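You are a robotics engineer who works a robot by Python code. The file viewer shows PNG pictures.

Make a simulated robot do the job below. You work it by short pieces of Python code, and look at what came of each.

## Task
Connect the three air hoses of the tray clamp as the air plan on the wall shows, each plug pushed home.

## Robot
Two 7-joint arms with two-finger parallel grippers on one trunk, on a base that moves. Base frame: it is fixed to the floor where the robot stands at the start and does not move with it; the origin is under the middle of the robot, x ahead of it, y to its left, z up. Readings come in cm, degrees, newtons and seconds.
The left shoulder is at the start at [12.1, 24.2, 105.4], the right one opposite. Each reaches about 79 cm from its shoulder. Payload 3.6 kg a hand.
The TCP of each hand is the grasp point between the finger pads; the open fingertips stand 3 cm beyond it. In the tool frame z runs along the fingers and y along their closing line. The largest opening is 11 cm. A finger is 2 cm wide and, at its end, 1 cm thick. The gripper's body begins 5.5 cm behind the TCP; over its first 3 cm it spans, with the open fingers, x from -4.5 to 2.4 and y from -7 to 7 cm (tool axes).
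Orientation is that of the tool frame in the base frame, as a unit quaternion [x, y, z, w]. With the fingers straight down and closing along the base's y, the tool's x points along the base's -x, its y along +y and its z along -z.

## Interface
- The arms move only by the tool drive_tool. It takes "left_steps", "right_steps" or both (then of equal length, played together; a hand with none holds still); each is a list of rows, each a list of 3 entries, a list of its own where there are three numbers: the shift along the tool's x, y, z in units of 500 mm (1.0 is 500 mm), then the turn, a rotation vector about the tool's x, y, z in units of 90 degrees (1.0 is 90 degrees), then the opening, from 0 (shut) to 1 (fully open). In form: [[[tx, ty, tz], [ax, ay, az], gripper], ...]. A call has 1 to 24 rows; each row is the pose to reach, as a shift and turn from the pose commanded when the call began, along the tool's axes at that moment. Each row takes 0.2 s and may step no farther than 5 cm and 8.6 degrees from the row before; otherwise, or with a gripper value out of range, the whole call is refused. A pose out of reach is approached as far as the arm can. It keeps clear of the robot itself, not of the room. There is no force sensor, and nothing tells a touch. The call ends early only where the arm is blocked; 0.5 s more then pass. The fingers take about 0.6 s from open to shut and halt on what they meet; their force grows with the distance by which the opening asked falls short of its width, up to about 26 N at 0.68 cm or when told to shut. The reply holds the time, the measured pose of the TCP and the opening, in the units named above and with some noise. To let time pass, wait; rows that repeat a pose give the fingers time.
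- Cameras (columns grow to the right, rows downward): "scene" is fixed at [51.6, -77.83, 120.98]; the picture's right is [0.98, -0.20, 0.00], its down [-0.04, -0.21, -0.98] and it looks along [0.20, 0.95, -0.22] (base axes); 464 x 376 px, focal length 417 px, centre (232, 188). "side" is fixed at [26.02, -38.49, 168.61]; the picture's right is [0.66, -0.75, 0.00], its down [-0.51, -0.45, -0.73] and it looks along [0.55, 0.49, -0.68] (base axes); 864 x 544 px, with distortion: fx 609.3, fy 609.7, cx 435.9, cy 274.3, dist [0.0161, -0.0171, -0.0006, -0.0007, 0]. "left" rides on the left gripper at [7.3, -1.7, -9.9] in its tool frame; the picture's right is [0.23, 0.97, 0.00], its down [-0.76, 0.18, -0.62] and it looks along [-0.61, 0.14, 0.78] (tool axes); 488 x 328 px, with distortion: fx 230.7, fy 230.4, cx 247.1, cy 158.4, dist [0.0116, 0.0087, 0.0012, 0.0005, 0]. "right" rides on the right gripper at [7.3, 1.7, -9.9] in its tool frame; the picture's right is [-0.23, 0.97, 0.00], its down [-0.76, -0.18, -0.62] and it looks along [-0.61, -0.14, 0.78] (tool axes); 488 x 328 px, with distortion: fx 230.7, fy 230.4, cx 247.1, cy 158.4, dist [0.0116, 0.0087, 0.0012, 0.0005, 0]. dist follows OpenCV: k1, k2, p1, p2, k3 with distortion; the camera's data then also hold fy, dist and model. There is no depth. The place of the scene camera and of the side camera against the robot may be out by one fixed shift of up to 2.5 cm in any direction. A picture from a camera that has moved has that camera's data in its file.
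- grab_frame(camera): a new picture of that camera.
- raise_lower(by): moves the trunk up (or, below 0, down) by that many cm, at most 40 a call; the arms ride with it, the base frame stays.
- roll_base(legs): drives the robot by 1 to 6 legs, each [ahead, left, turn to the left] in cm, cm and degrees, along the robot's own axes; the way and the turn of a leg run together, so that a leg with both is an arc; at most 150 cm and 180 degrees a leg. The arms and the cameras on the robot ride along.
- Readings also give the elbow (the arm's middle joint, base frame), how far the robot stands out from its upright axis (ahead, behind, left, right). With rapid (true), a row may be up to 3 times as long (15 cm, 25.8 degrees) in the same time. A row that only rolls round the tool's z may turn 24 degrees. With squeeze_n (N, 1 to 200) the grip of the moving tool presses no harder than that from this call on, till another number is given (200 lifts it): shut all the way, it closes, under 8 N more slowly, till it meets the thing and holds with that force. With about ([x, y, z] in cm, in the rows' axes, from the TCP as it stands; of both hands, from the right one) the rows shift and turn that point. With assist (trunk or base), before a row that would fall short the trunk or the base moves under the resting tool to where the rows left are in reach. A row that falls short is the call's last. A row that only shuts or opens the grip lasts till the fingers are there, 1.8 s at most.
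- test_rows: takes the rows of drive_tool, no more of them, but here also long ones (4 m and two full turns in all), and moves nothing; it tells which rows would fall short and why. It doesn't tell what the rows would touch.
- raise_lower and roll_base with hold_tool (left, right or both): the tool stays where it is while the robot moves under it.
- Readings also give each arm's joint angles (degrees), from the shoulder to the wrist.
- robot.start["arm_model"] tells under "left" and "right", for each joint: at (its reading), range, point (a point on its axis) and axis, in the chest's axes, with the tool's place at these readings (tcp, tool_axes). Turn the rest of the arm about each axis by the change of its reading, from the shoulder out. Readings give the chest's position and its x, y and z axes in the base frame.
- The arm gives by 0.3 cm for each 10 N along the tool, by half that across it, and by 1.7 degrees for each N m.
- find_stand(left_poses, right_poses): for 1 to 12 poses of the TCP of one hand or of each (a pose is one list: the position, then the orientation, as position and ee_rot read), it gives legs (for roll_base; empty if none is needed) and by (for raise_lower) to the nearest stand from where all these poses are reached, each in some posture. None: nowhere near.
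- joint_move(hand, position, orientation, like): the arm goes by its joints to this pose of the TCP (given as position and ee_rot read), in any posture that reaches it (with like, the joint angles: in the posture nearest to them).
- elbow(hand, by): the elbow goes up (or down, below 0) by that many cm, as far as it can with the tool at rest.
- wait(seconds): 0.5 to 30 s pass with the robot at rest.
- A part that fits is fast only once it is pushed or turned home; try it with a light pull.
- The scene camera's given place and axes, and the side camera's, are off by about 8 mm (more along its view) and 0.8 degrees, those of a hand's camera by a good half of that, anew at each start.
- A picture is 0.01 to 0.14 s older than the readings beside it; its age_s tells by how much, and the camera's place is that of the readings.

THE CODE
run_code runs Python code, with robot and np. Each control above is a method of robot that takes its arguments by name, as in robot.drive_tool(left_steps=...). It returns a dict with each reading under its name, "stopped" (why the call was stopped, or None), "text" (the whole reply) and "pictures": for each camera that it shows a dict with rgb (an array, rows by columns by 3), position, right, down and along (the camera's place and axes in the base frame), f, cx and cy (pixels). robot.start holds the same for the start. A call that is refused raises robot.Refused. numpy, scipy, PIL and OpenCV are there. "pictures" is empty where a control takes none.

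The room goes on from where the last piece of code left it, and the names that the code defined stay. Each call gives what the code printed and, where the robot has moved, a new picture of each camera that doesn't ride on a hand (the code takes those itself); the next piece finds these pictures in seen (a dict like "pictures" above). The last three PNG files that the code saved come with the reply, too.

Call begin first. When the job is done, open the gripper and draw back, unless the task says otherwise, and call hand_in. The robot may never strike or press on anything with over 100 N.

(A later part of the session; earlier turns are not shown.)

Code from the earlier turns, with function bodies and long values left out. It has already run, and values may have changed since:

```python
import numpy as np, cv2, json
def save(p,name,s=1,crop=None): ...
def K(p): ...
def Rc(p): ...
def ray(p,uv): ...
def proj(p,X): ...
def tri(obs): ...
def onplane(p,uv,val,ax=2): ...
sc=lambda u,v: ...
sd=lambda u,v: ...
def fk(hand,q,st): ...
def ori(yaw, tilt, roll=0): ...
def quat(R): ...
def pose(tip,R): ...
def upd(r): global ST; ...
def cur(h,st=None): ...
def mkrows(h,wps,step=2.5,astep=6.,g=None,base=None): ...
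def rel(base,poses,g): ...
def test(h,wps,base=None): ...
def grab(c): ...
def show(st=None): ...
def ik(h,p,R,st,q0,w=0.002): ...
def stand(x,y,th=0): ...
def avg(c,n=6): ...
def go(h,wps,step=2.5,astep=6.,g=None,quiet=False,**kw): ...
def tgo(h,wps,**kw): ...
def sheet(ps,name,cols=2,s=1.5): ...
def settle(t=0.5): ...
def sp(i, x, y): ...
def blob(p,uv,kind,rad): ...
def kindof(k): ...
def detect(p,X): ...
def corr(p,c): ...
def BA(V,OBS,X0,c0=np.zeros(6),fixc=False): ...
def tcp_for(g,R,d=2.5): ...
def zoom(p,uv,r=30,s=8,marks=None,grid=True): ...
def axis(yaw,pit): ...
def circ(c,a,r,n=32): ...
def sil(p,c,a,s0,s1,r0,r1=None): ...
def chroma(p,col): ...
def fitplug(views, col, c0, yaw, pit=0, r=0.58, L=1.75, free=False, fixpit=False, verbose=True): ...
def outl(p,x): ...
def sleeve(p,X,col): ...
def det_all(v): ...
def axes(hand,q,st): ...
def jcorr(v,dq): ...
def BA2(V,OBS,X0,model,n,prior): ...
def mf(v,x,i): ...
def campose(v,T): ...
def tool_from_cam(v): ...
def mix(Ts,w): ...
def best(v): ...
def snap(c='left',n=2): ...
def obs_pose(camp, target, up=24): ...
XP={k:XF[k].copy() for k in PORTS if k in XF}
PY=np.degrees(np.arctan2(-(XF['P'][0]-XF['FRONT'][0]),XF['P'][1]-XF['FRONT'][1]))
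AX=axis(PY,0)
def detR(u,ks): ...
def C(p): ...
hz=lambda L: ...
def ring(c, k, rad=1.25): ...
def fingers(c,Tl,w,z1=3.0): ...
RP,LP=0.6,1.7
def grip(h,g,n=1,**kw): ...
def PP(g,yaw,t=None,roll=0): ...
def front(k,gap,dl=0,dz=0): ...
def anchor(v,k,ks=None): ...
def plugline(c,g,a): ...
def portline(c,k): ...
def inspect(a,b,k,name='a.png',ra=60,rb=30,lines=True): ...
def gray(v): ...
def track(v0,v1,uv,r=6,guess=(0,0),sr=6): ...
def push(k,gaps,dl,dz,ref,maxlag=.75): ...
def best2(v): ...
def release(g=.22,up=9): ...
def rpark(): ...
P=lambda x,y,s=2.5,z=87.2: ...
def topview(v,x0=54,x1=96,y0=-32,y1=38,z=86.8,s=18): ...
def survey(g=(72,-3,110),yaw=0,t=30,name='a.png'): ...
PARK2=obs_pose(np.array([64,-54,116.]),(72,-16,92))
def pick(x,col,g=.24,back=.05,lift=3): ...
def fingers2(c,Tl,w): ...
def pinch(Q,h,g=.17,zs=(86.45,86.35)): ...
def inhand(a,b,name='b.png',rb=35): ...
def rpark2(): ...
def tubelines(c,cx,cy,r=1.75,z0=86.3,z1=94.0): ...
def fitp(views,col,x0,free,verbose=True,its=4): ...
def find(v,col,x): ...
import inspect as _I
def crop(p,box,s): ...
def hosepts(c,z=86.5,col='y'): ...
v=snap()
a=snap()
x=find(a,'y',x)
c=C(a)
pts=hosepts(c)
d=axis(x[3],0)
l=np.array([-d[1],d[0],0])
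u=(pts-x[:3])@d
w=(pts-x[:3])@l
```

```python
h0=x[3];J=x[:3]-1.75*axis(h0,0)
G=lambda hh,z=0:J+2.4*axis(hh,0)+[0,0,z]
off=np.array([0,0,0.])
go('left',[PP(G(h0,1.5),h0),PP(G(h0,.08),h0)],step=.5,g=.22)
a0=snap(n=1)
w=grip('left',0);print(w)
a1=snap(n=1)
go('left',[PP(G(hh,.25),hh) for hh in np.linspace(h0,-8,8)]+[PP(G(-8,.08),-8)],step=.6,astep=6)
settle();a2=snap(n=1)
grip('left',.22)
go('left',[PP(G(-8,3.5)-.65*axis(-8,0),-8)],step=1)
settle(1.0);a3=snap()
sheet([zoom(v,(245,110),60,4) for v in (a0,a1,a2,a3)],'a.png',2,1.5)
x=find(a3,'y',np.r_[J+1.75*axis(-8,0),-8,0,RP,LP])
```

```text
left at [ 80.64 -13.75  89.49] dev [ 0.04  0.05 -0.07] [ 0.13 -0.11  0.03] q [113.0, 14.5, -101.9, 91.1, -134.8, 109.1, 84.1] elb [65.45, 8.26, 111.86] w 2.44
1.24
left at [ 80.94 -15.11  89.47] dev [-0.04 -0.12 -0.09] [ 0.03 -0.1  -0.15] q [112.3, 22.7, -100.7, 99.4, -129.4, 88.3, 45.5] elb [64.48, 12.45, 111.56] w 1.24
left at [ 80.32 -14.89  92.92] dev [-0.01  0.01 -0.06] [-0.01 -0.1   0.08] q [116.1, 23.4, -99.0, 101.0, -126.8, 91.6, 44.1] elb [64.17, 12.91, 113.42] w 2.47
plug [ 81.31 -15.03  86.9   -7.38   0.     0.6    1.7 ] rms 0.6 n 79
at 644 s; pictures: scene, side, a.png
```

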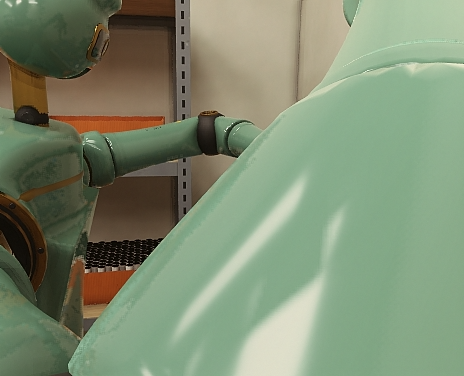

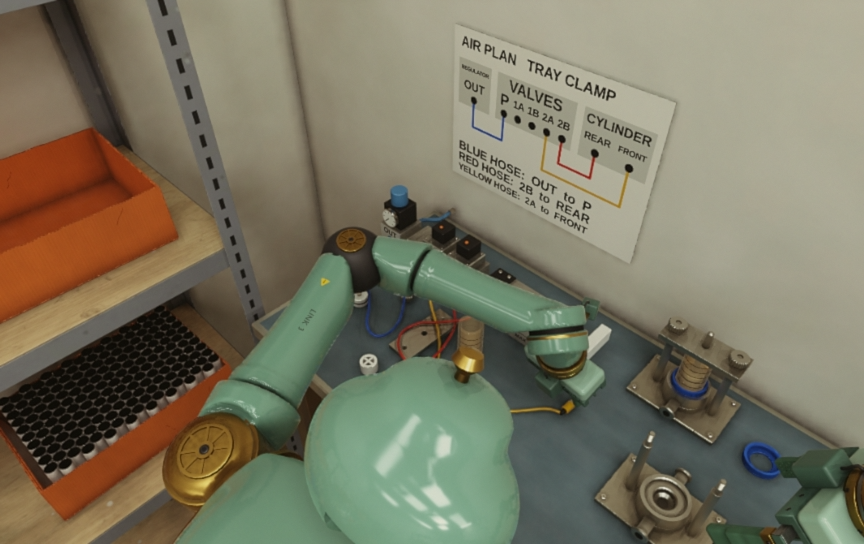

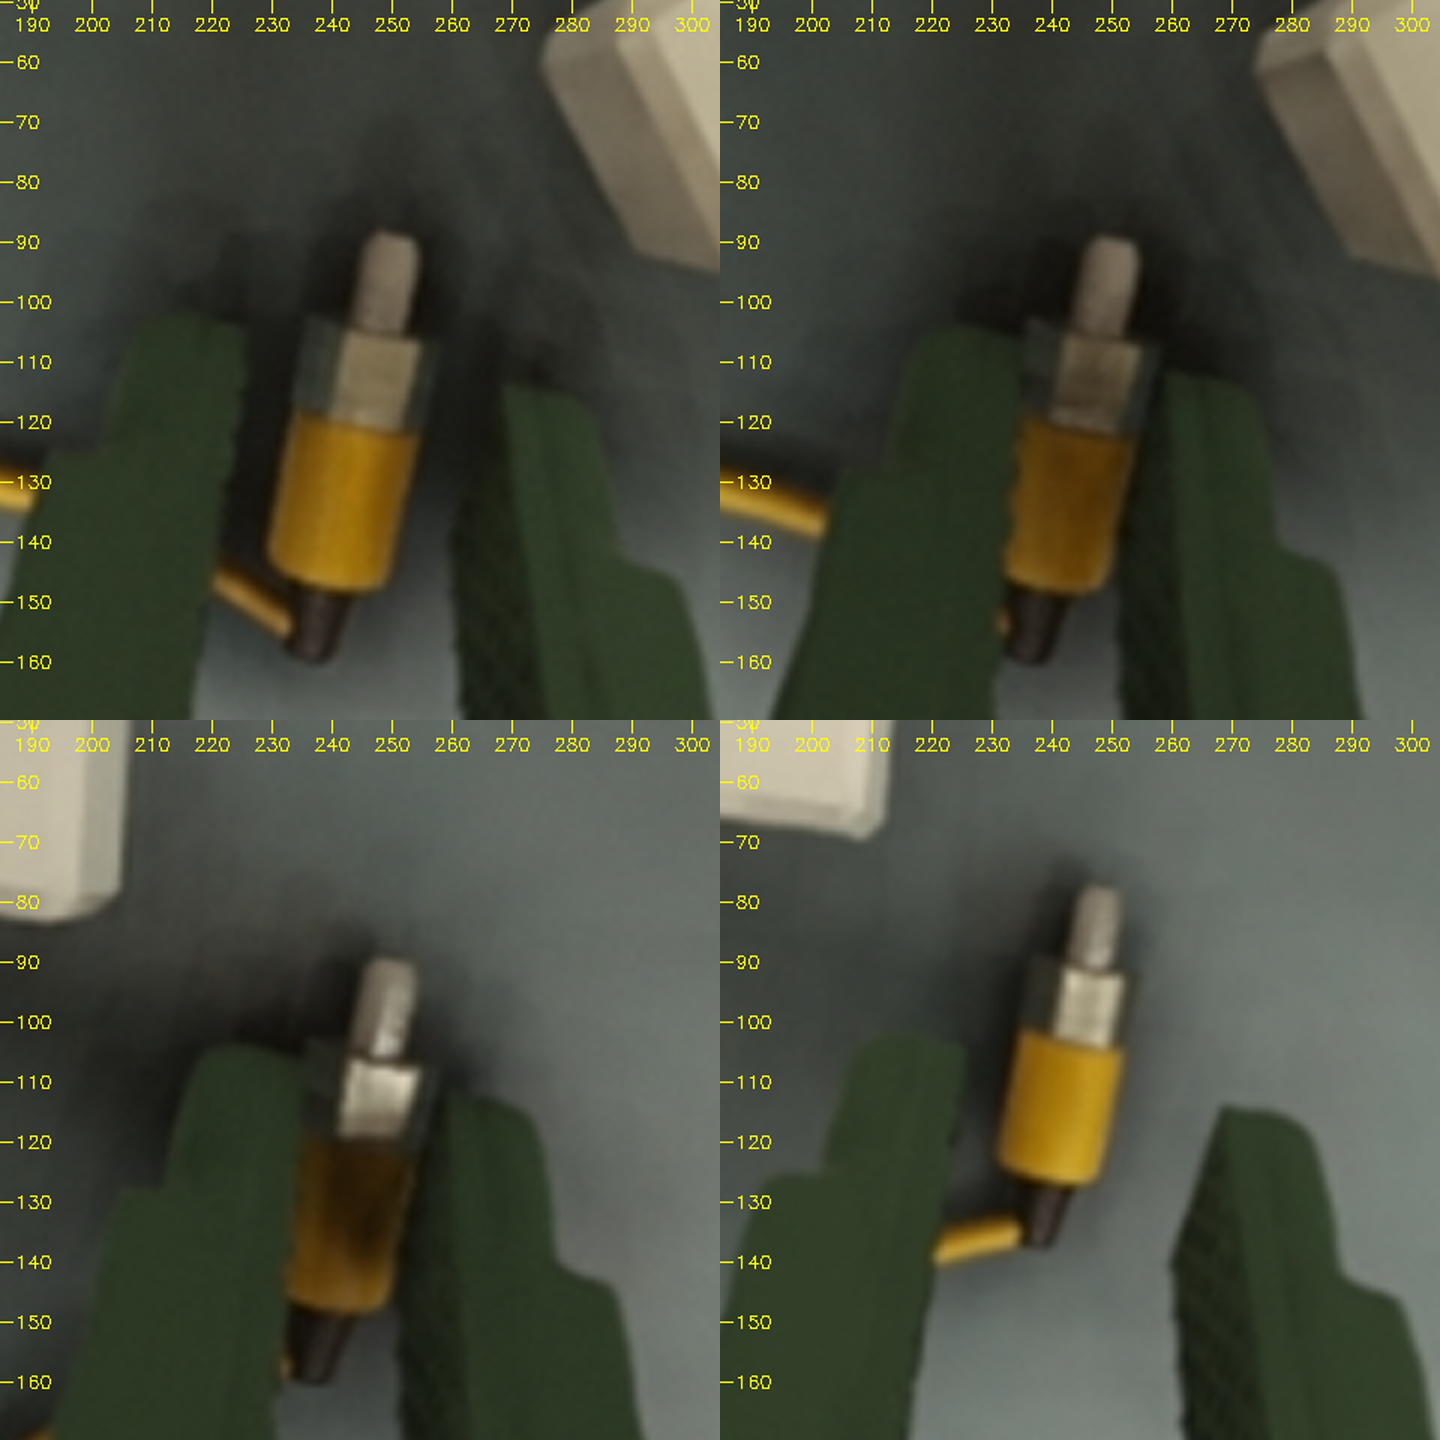

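```python
Gy,hy,a2=pick(x,'y',g=.22)
```

```text
plug [ 81.26 -15.08  86.9   -7.84   0.     0.6    1.7 ] rms 0.7 n 87
left at [ 80.29 -15.19  89.43] dev [ 0.02 -0.26 -0.05] [ 0.11  0.03 -0.05] q [112.3, 22.9, -100.6, 101.0, -130.0, 88.9, 46.7] elb [64.54, 12.71, 111.37] w 2.47
width 1.19
left at [ 80.46 -15.14  92.53] dev [ 0.19 -0.21  0.05] [ 0.12 -0.1  -0.17] q [115.5, 23.0, -99.1, 100.6, -127.2, 91.4, 44.2] elb [64.26, 12.44, 113.02] w 1.19
width 1.19
at 648 s; pictures: scene, side, a.png
```

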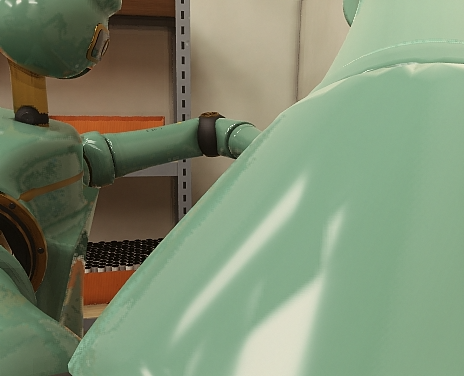

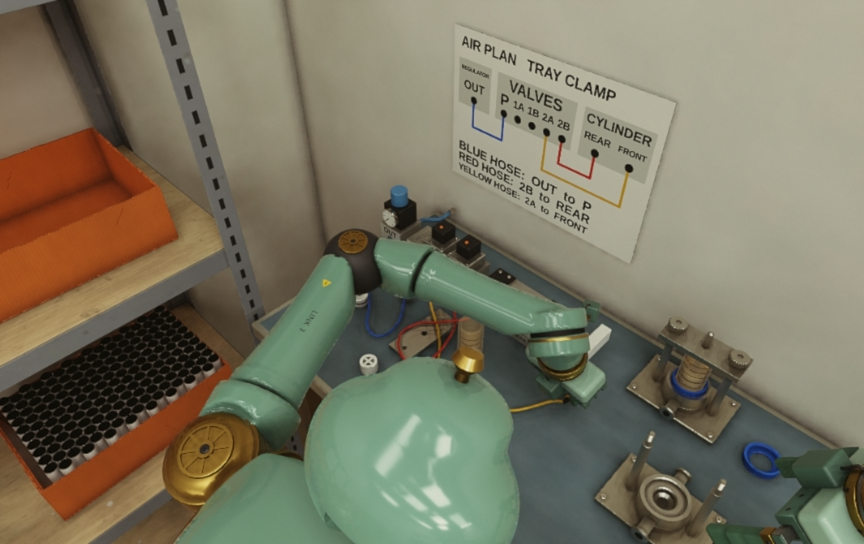

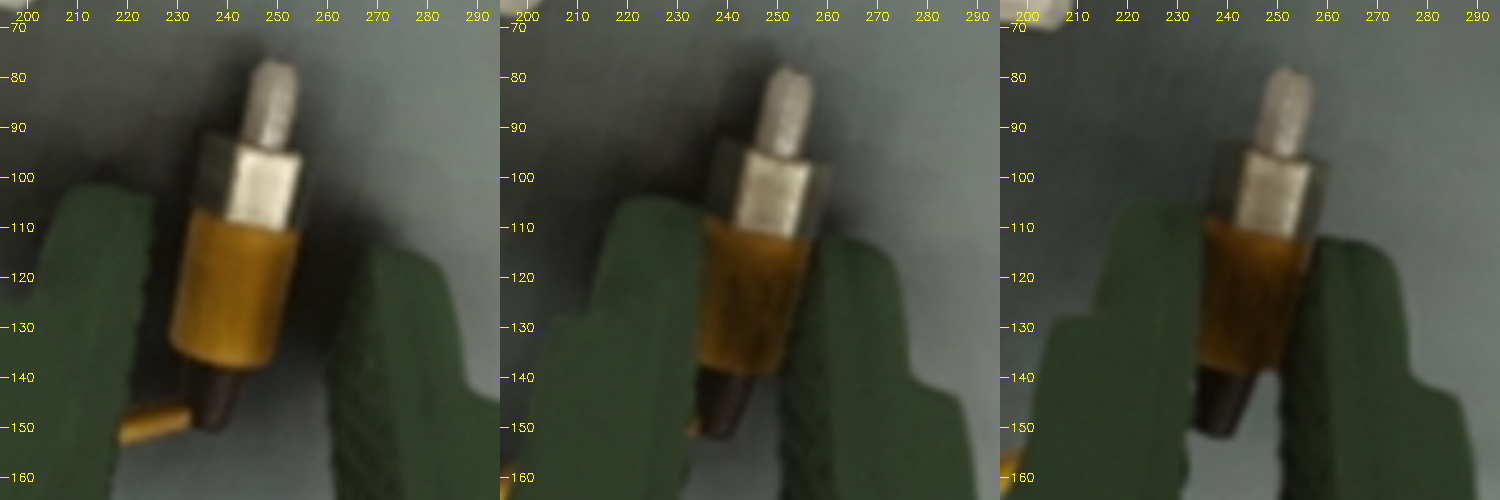

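```python
dl,dz=0.,.05
go('left',[PP(np.array([80,-11,92.5]),-5),PP(front('FRONT',3.5,dl,dz)+[0,0,2],PY)],step=1.5)
a=snap('left',3);_=anchor(a,'FRONT')
save(a,'a.png',2)
p,R=obs_pose(np.array([79,-30,106.]),(87,-4.5,90.5),up=20);print(p)
for nm,t in dict(tipL=[0,6.5,3],tipR=[0,-6.5,3],cam=[7.3,1.7,-9.9],camf=[9.5,1.7,-8],b1=[2.4,7,-5.5],b2=[2.4,-7,-5.5],wrist=[0,0,-22]).items():
    print('  ',nm,(p+R@np.array(t)).round(1))
```

```text
left at [80.51 -3.75 95.02] dev [ 0.   -0.04 -0.04] [ 0.31 -0.06 -0.09] q [119.6, 40.9, -99.9, 108.2, -125.5, 93.1, 37.5] elb [59.7, 21.42, 114.23] w 1.19
 anchor left [[-0.03, 0.05, -0.01]]
[ 84.2  -19.09 103.1 ]
   tipL [ 78.6 -15.3 100.8]
   tipR [ 91.  -19.2 100.8]
   cam [ 79. -30. 106.]
   camf [ 78.9 -30.4 103.1]
   b1 [ 75.9 -22.1 105.8]
   b2 [ 89.3 -26.3 105.8]
   wrist [ 80.  -32.6 120. ]
at 650 s; pictures: scene, side, a.png
```

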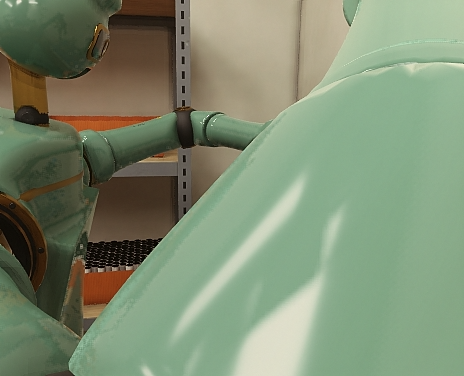

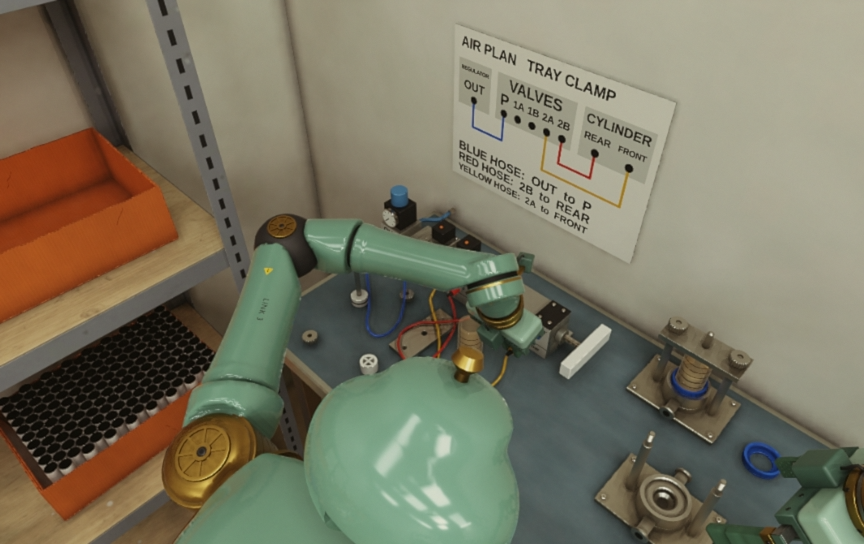

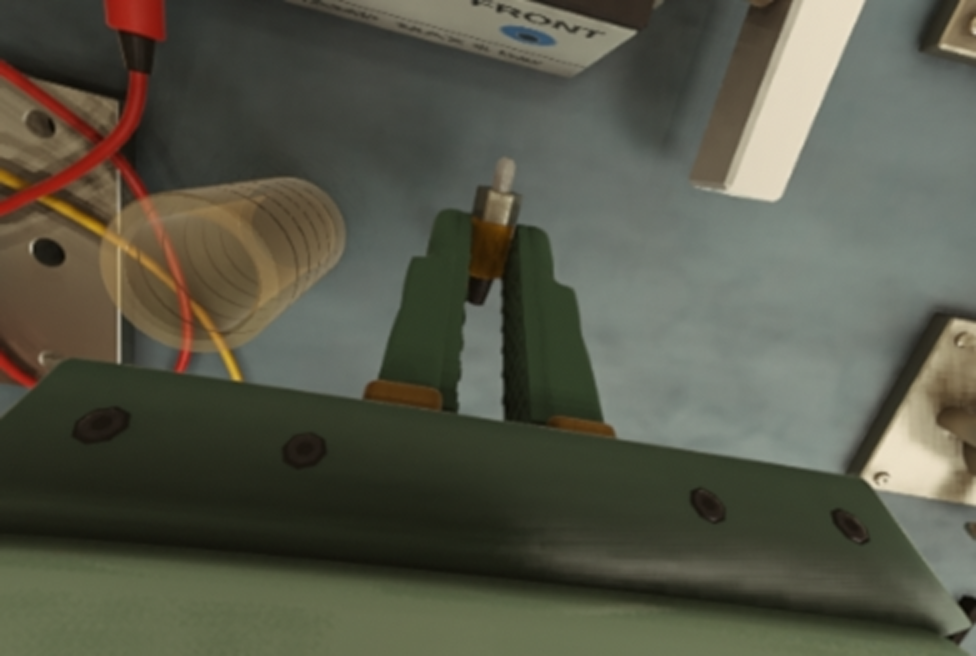

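```python
tgo('right',[obs_pose(np.array([74,-38,112.]),(87,-4.5,90.5),up=20),obs_pose(np.array([78.5,-29.5,106.8]),(87,-4.5,90.5),up=20)])
dl,dz=0.,.05
go('left',[PP(front('FRONT',2.0,dl,dz),PY)],step=1.)
a=snap('left',3);_=anchor(a,'FRONT')
go('left',[PP(front('FRONT',.9,dl,dz),PY)],step=.6)
a=snap('left',3);b=snap('right',3)
inspect(a,b,'FRONT','a.png',ra=45,rb=22)
save(b,'b.png',2)
```

```text
right at [ 83.78 -18.86 103.27] dev [-0.15 -0.06 -0.3 ] [ 0.14 -0.01 -0.36] q [110.8, 21.7, -80.5, 84.1, 121.1, -75.6, 13.2] elb [64.61, -53.93, 111.74] w 10.99
left at [81.92 -3.69 93.  ] dev [-0.08  0.1  -0.06] [ 0.29 -0.06  0.02] q [116.6, 39.6, -100.5, 105.0, -126.7, 90.4, 37.4] elb [60.18, 20.97, 113.16] w 1.19
 anchor left [[0.01, 0.01, 0.0]]
left at [83.18 -4.   92.9 ] dev [ 0.08 -0.15 -0.16] [ 0.29 -0.06  0.02] q [116.2, 38.3, -100.4, 101.9, -126.2, 89.8, 35.7] elb [60.51, 20.34, 113.1] w 1.19
 anchor left [[-0.01, 0.11, -0.01]]
 anchor right [[0.04, -0.01, 0.02]]
assumed tip: gap 0.90 lat 0.06 up -0.02 axis [0.05 0.04]
at 657 s; pictures: scene, side, a.png, b.png
```

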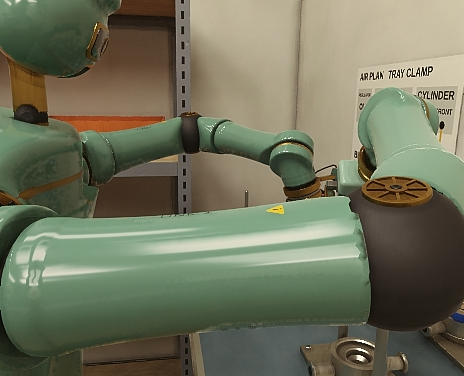

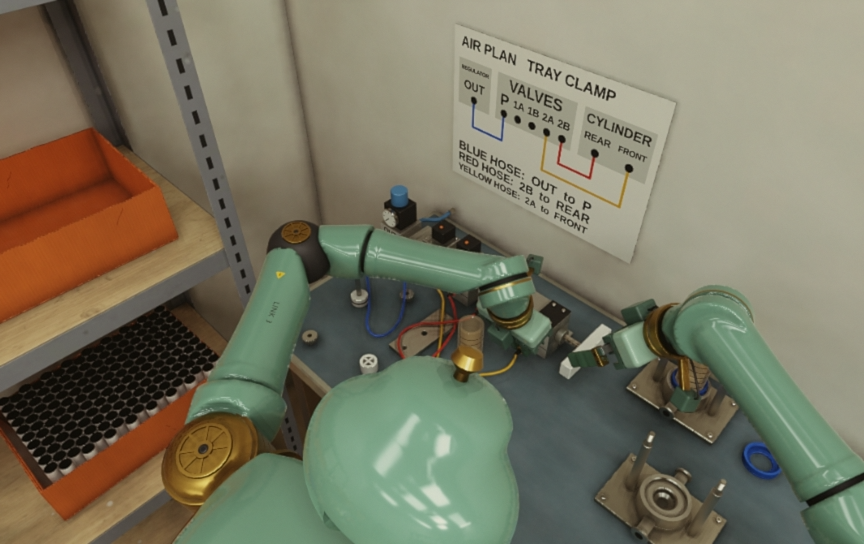

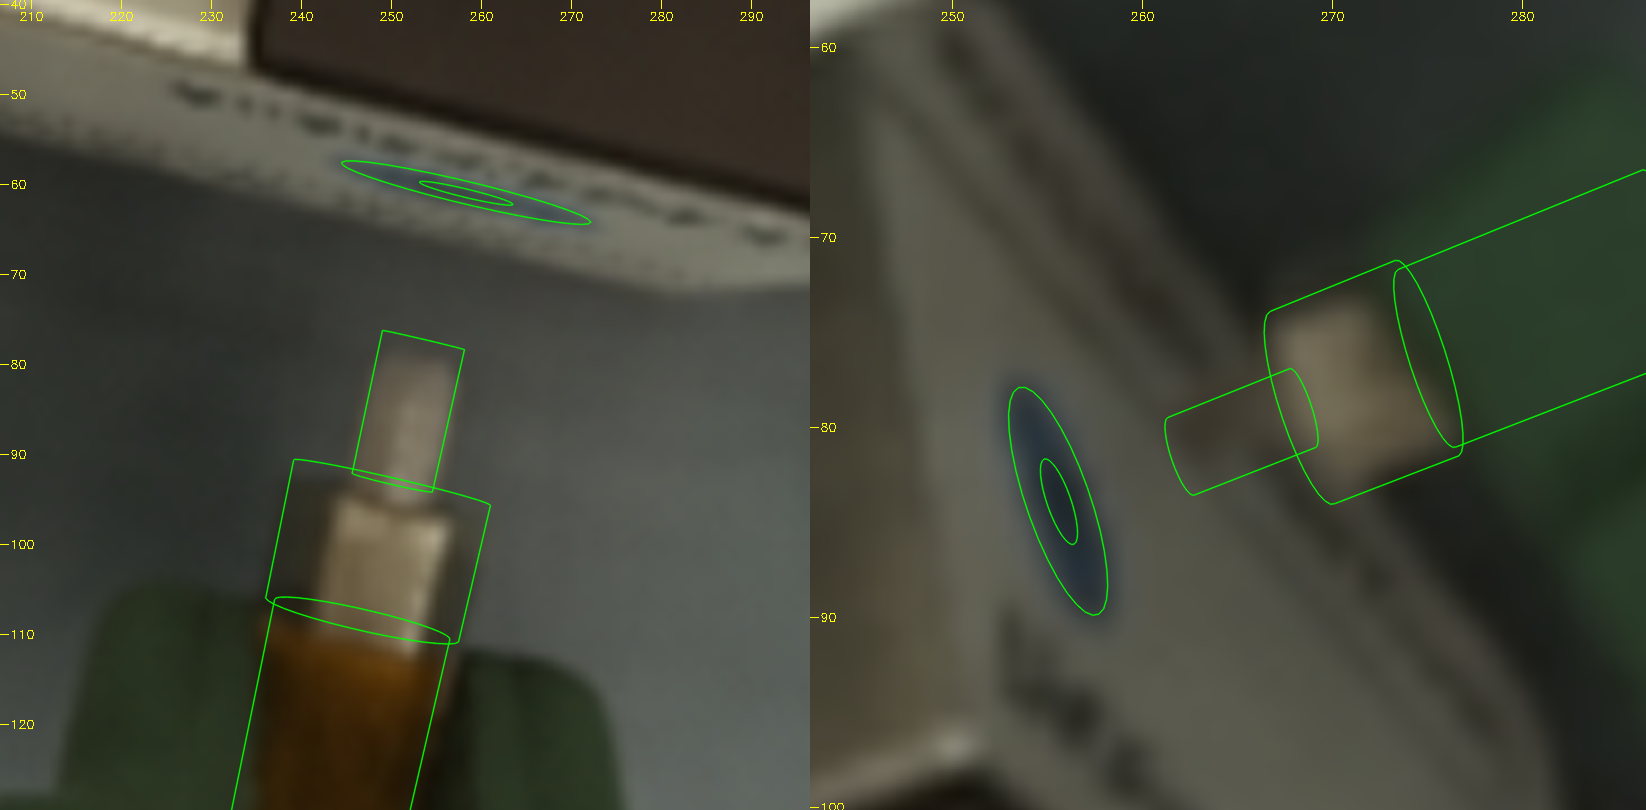

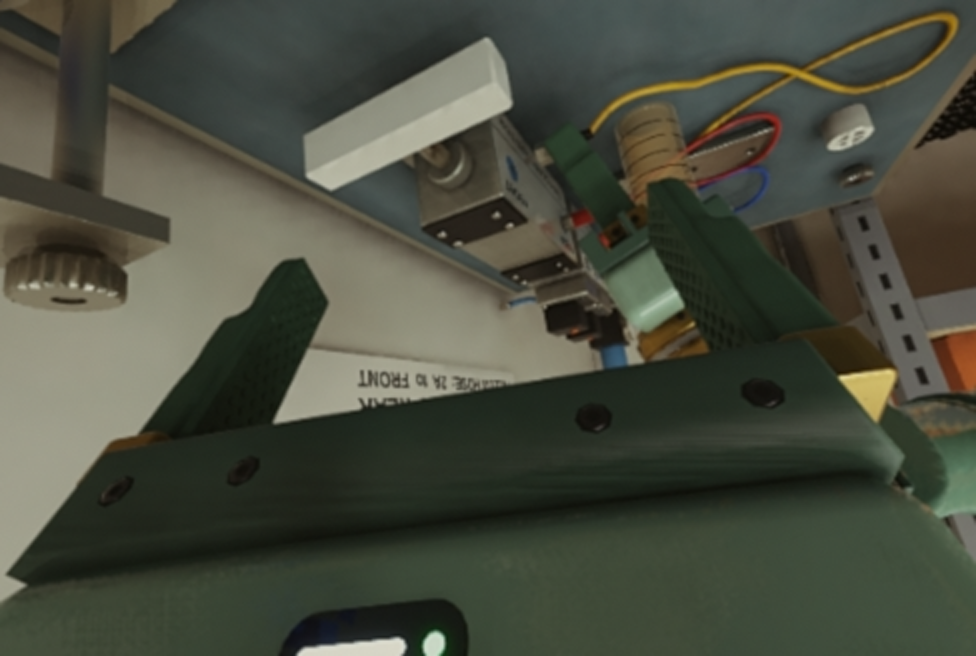

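```python
dl,dz=-.06,.11
go('left',[PP(front('FRONT',.6,dl,dz),PY)],step=.8)
ref=(snap(),snap('right'),.6)
r=push('FRONT',[.15,-.2,-.55],dl,dz,ref,maxlag=.3)
a=snap('left',3);b=snap('right',3)
inspect(a,b,'FRONT','a.png',ra=45,rb=22)
```

```text
left at [83.43 -3.91 93.23] dev [0.03 0.01 0.11] [ 0.29 -0.06  0.02] q [116.2, 37.9, -100.3, 101.0, -126.0, 89.8, 35.3] elb [60.81, 20.08, 112.92] w 1.19
gap 0.15: seen gap 0.22 rise 0.04 (0.98) | read gap 0.17 lat -0.06 z 0.04 rot [ 0.25 -0.07  0.04] | slip px [0. 0.] 1.0 1.19
gap -0.20: seen gap -0.09 rise 0.05 (0.97) | read gap -0.20 lat -0.04 z 0.04 rot [ 0.38 -0.03  0.16] | slip px [0. 0.] 0.99 1.19
gap -0.55: seen gap -0.31 rise 0.05 (0.98) | read gap -0.28 lat 0.06 z 0.12 rot [0.39 0.06 0.12] | slip px [0. 0.] 0.99 1.18
assumed tip: gap -0.37 lat -0.01 up 0.19 axis [ 0.08 -0.05]
at 661 s; pictures: scene, side, a.png
```

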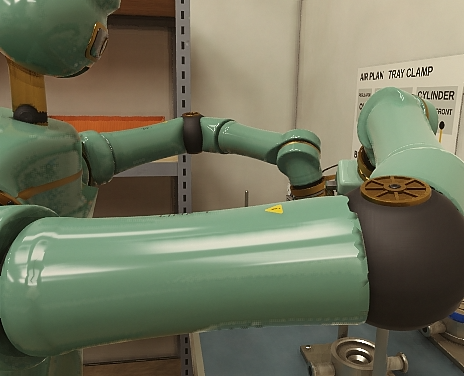

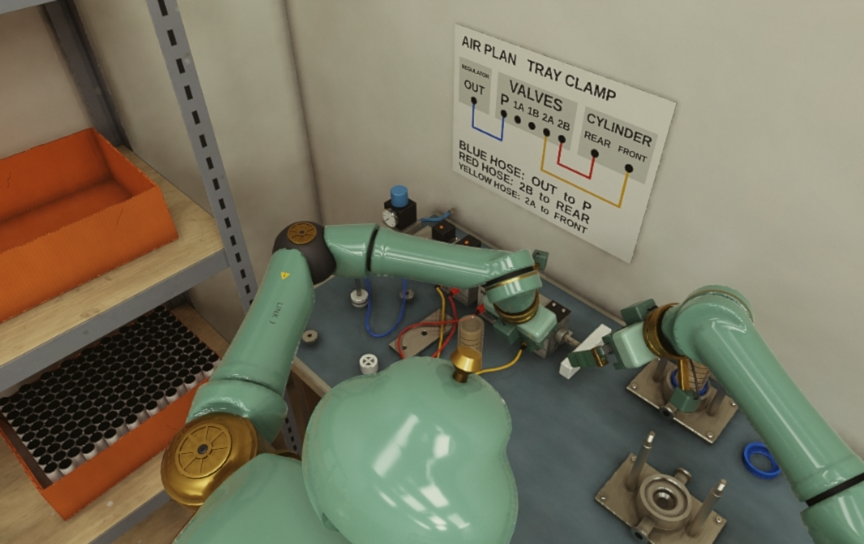

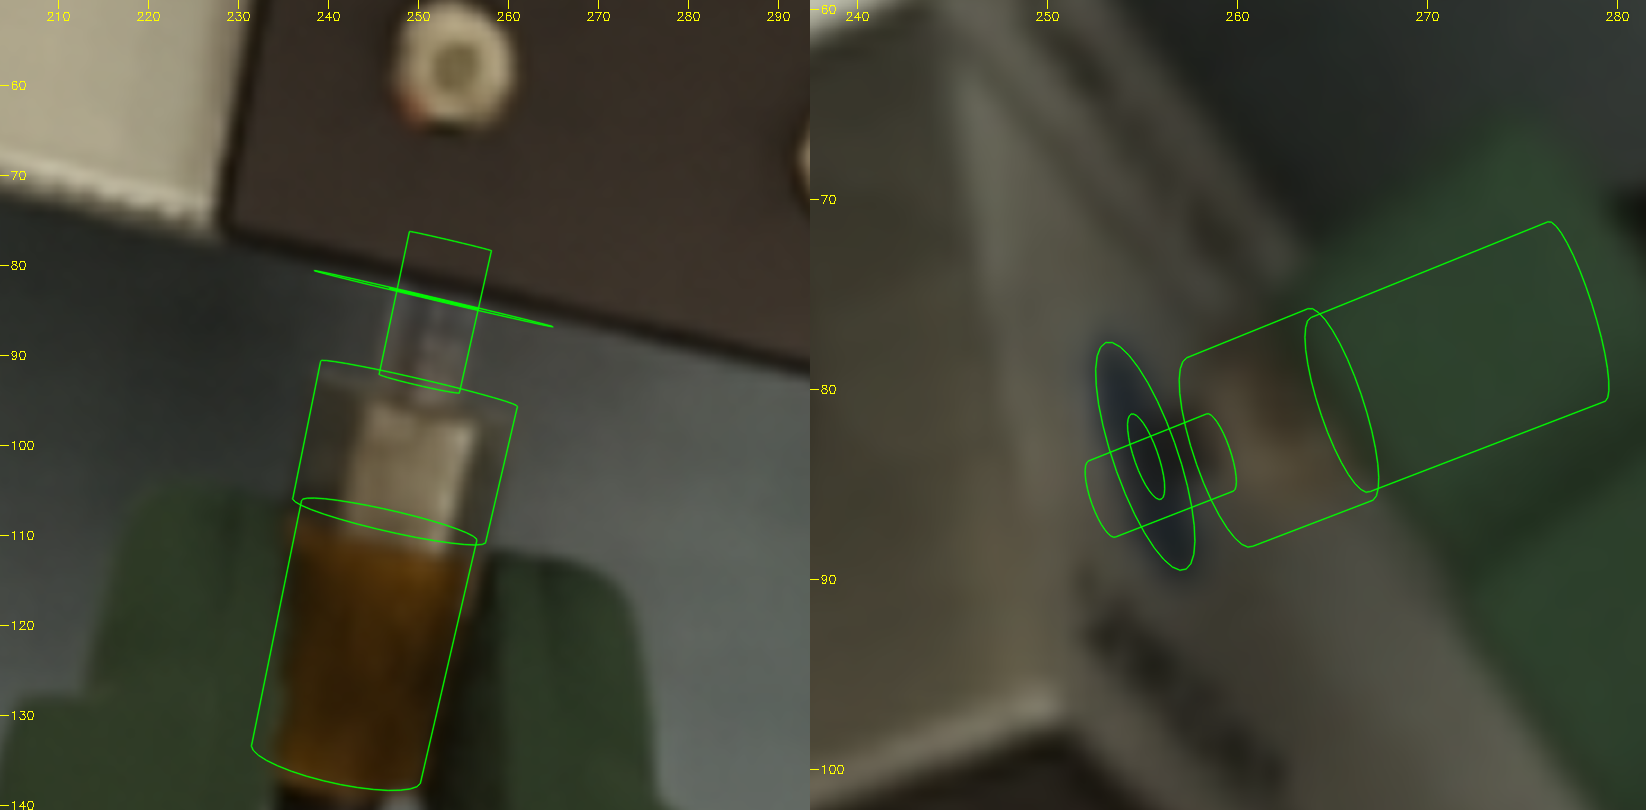

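```python
dl,dz=-.04,.10
r=push('FRONT',[-.85,-1.1,-1.33,-1.53],dl,dz,ref,maxlag=.74)
a=snap('left',3);b=snap('right',3)
inspect(a,b,'FRONT','a.png',ra=45,rb=22,lines=False)
```

```text
gap -0.85: seen gap -0.52 rise 0.07 (0.98) | read gap -0.49 lat 0.10 z 0.03 rot [0.29 0.45 0.02] | slip px [0. 0.] 1.0 1.18
gap -1.10: seen gap -0.62 rise 0.04 (0.98) | read gap -0.65 lat 0.04 z 0.10 rot [0.32 0.56 0.28] | slip px [ 0.12 -0.12] 1.0 1.18
gap -1.33: seen gap -0.98 rise 0.05 (0.96) | read gap -0.99 lat -0.05 z 0.06 rot [0.32 0.49 0.16] | slip px [0. 0.] 0.99 1.2
gap -1.53: seen gap -1.10 rise 0.03 (0.94) | read gap -1.12 lat -0.03 z 0.09 rot [0.48 0.83 0.26] | slip px [0.12 0.  ] 0.99 1.2
assumed tip: gap -1.23 lat -0.03 up 0.13 axis [ 0.18 -0.57]
at 666 s; pictures: scene, side, a.png
```

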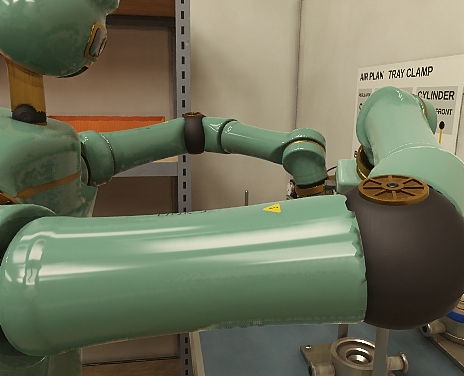

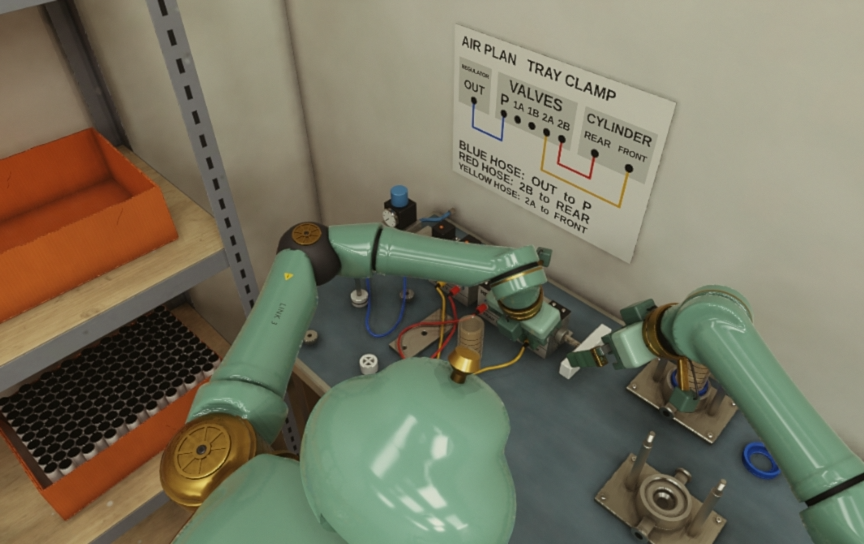

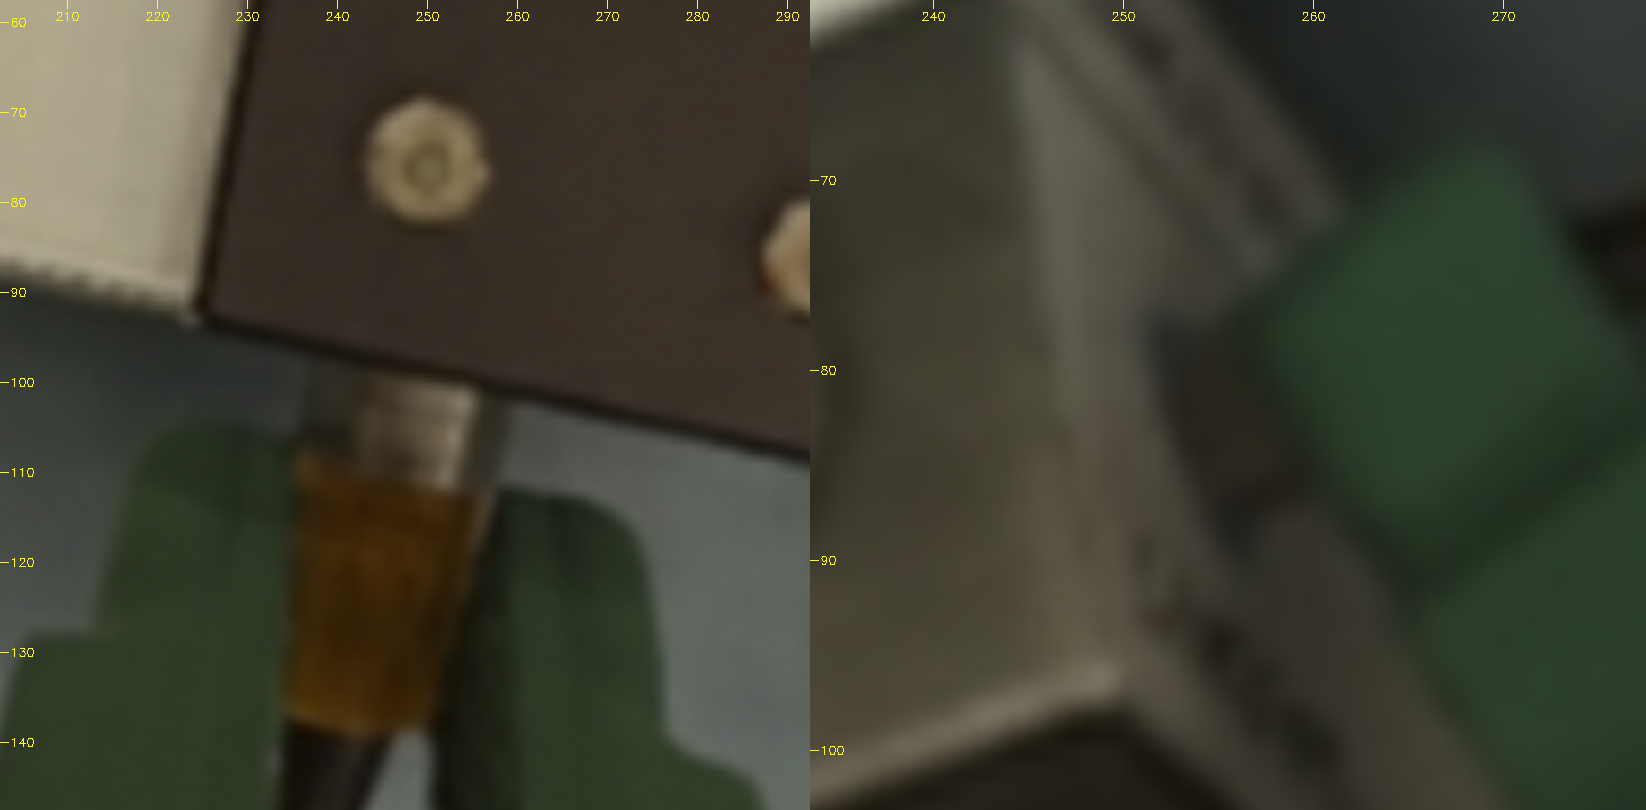

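```python
r=push('FRONT',[-1.65,-1.05,-.72,-1.05],dl,dz,ref,maxlag=.8)
```

```text
gap -1.65: seen gap -1.14 rise -0.00 (0.96) | read gap -1.13 lat -0.03 z 0.09 rot [0.55 0.85 0.35] | slip px [0.12 0.  ] 0.99 1.2
gap -1.05: seen gap -0.94 rise 0.07 (0.95) | read gap -1.12 lat -0.01 z 0.01 rot [ 0.33 -0.06  0.19] | slip px [0.12 0.  ] 0.99 1.2
gap -0.72: seen gap -0.87 rise 0.10 (0.96) | read gap -1.04 lat -0.02 z -0.01 rot [ 0.36 -0.64  0.11] | slip px [0.12 0.  ] 0.99 1.2
gap -1.05: seen gap -0.95 rise 0.06 (0.95) | read gap -1.02 lat -0.04 z 0.05 rot [ 0.39 -0.27  0.18] | slip px [0.12 0.  ] 0.99 1.19
at 671 s; pictures: scene, side
```

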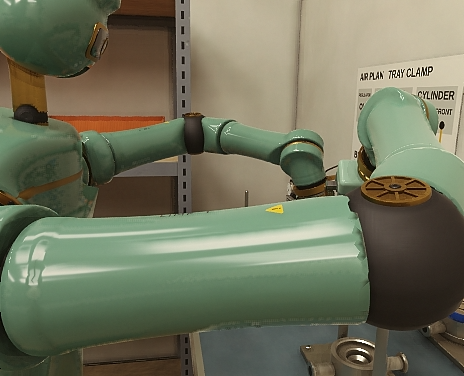

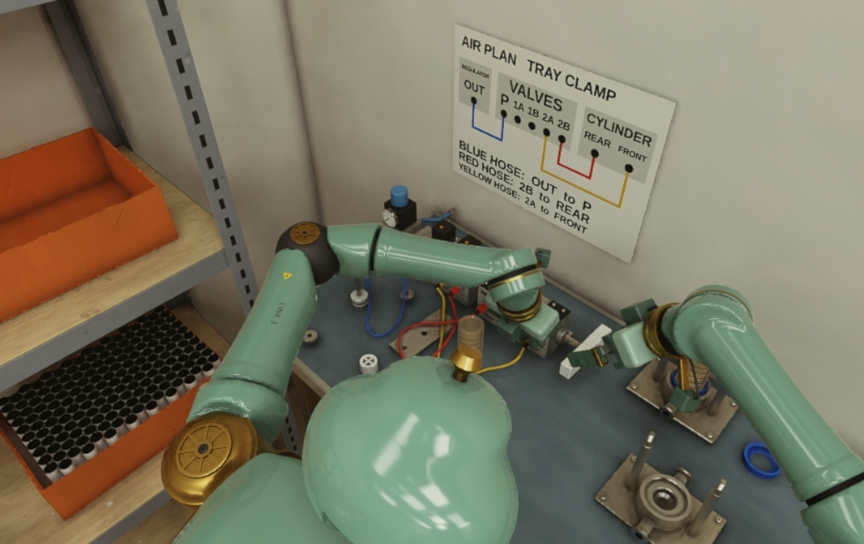

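```python
grip('left',.2)
P0=front('FRONT',-1.05,dl,dz)
go('left',[PP(P0+[0,0,2],PY),PP(P0+[-.7,0,9],PY)],step=1.5)
b=snap('right',3)
crop(b,(200,0,488,150),4).rotate(180).save('b.png')
tgo('right',[obs_pose(np.array([74,-38,112.]),(87,-4.5,90.5),up=20),PARK2])
go('left',[PP(np.array([80,0,104.]),0)])
v=survey((76,8,108),0,32,'a.png')
save(v,'c.png',2)
```

```text
left at [ 84.2   -4.09 102.01] dev [-0.15 -0.1  -0.1 ] [-0.2  -0.05  0.16] q [125.9, 35.6, -98.8, 94.5, -118.4, 97.1, 26.4] elb [60.39, 19.14, 117.91] w 2.19
right at [ 68.04 -42.91 111.72] dev [-0.01  0.07 -0.22] [ 0.03 -0.1  -0.2 ] q [124.1, 66.5, -74.0, 114.8, 157.3, -101.6, 11.0] elb [49.23, -72.72, 113.82] w 10.99
left at [ 78.93  -0.05 106.51] dev [-0.13 -0.05 -0.07] [-0.3  -0.39 -0.29] q [134.7, 45.2, -97.8, 105.6, -116.7, 105.2, 26.2] elb [56.14, 23.51, 119.57] w 2.19
left at [ 74.38   8.1  110.25] dev [-0.16  0.1  -0.08] [ 0.03 -0.16 -0.11] q [141.2, 64.3, -96.8, 120.5, -122.6, 104.9, 22.7] elb [47.6, 30.38, 117.61] w 10.98
at 680 s; pictures: scene, side, b.png, a.png, c.png
```

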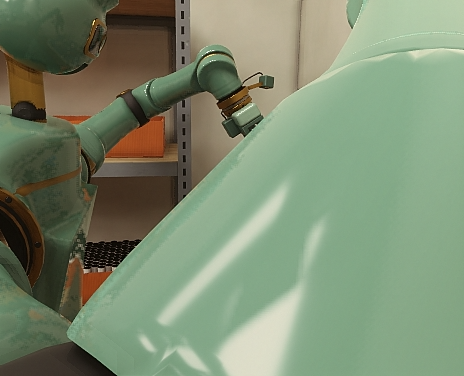

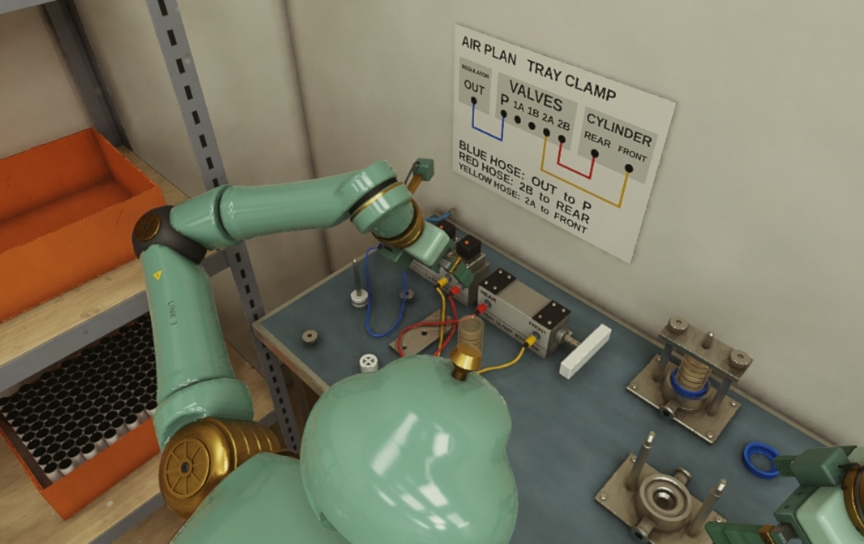

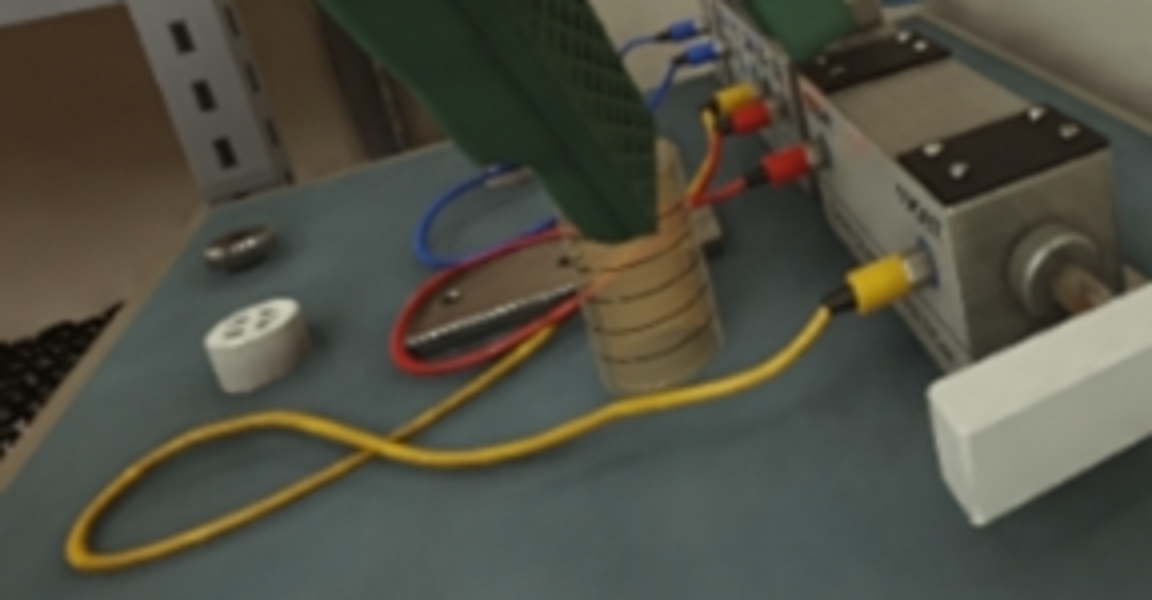

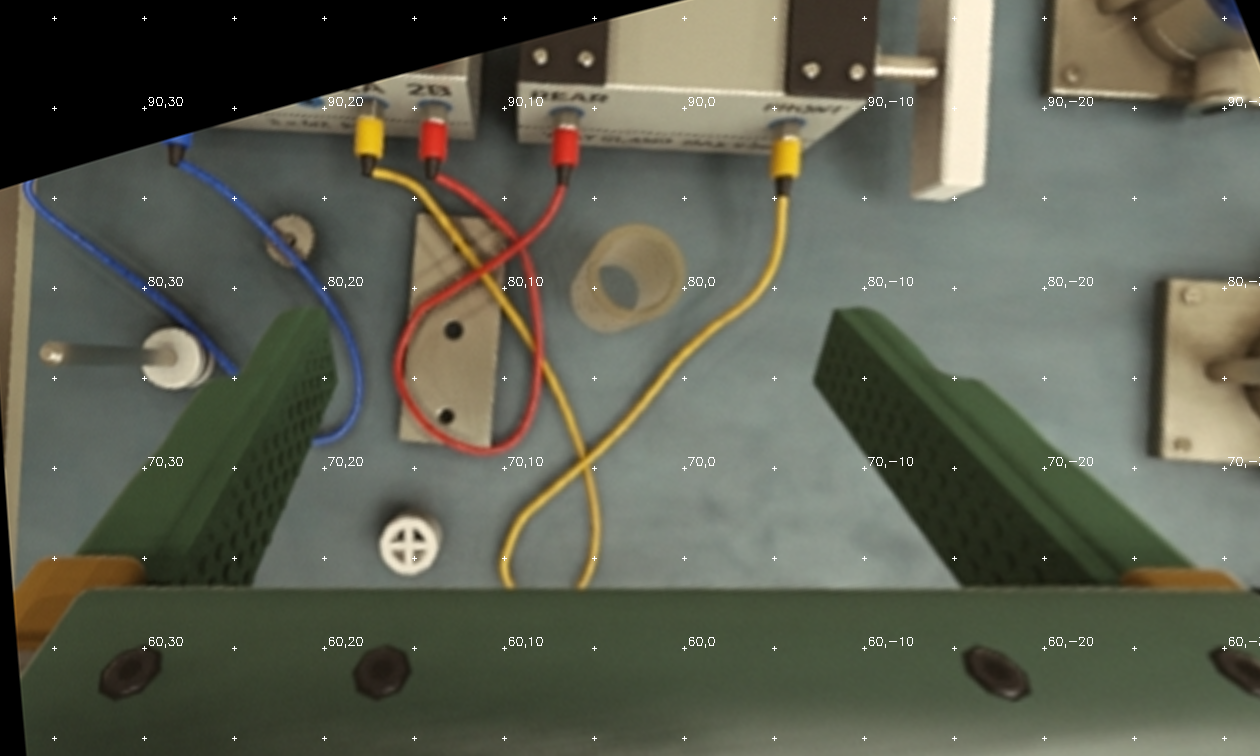

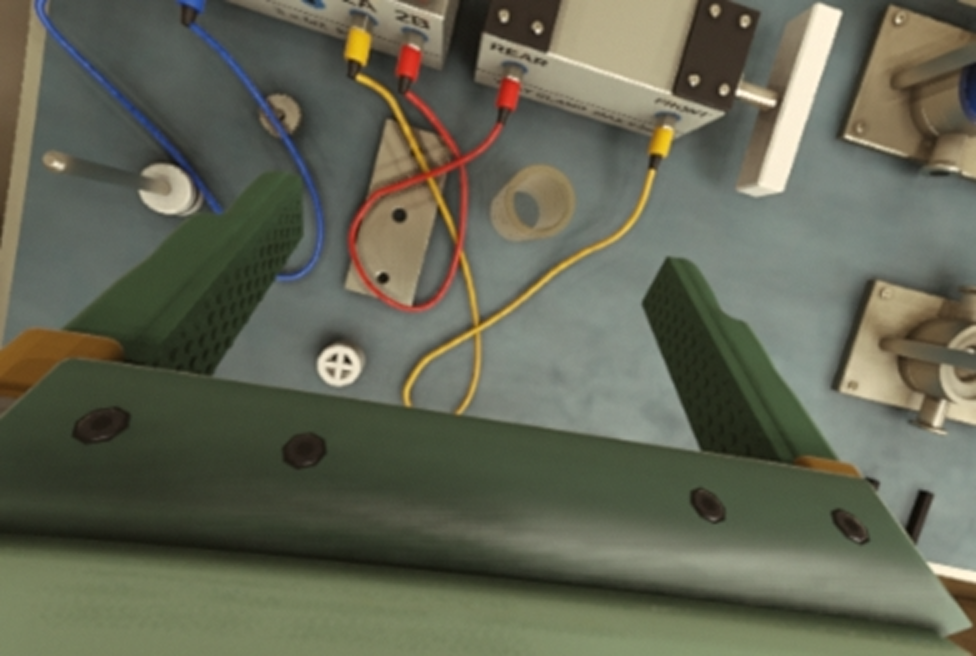

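```python
go('left',[PP(np.array([84,4,106.]),0,20)])
settle();v1=snap('left',3)
go('left',[PP(np.array([84,14,107.]),10,30)])
settle();v2=snap('left',3)
print(list(XP.keys()))
ims=[]
for k,vv in [('OUT',v2),('P',v2),('2A',v2),('2B',v2),('REAR',v1),('FRONT',v1)]:
    uv=proj(C(vv),np.array(XP[k])-1.2*AX);print(k,np.round(uv))
    ims.append(zoom(vv,uv,24,9,grid=False))
sheet(ims,'a.png',3,1)
save(v2,'b.png',2)
```

```text
left at [ 83.11   3.9  108.55] dev [ 0.05 -0.1  -0.03] [0.11 0.08 0.02] q [134.0, 44.6, -99.1, 93.0, -116.8, 105.9, 14.0] elb [55.93, 23.34, 120.0] w 10.98
left at [ 82.43  13.61 109.32] dev [-0.22 -0.15 -0.06] [-0.17 -0.26  0.04] q [136.1, 58.9, -100.0, 100.3, -125.9, 102.1, 18.5] elb [50.64, 28.63, 117.84] w 10.98
['P', '1A', '1B', '2A', '2B', 'REAR', 'FRONT', 'OUT']
OUT [89. 21.]
P [146.  49.]
2A [220.  85.]
2B [243.  96.]
REAR [217.  68.]
FRONT [302.  94.]
at 683 s; pictures: scene, side, a.png, b.png
```

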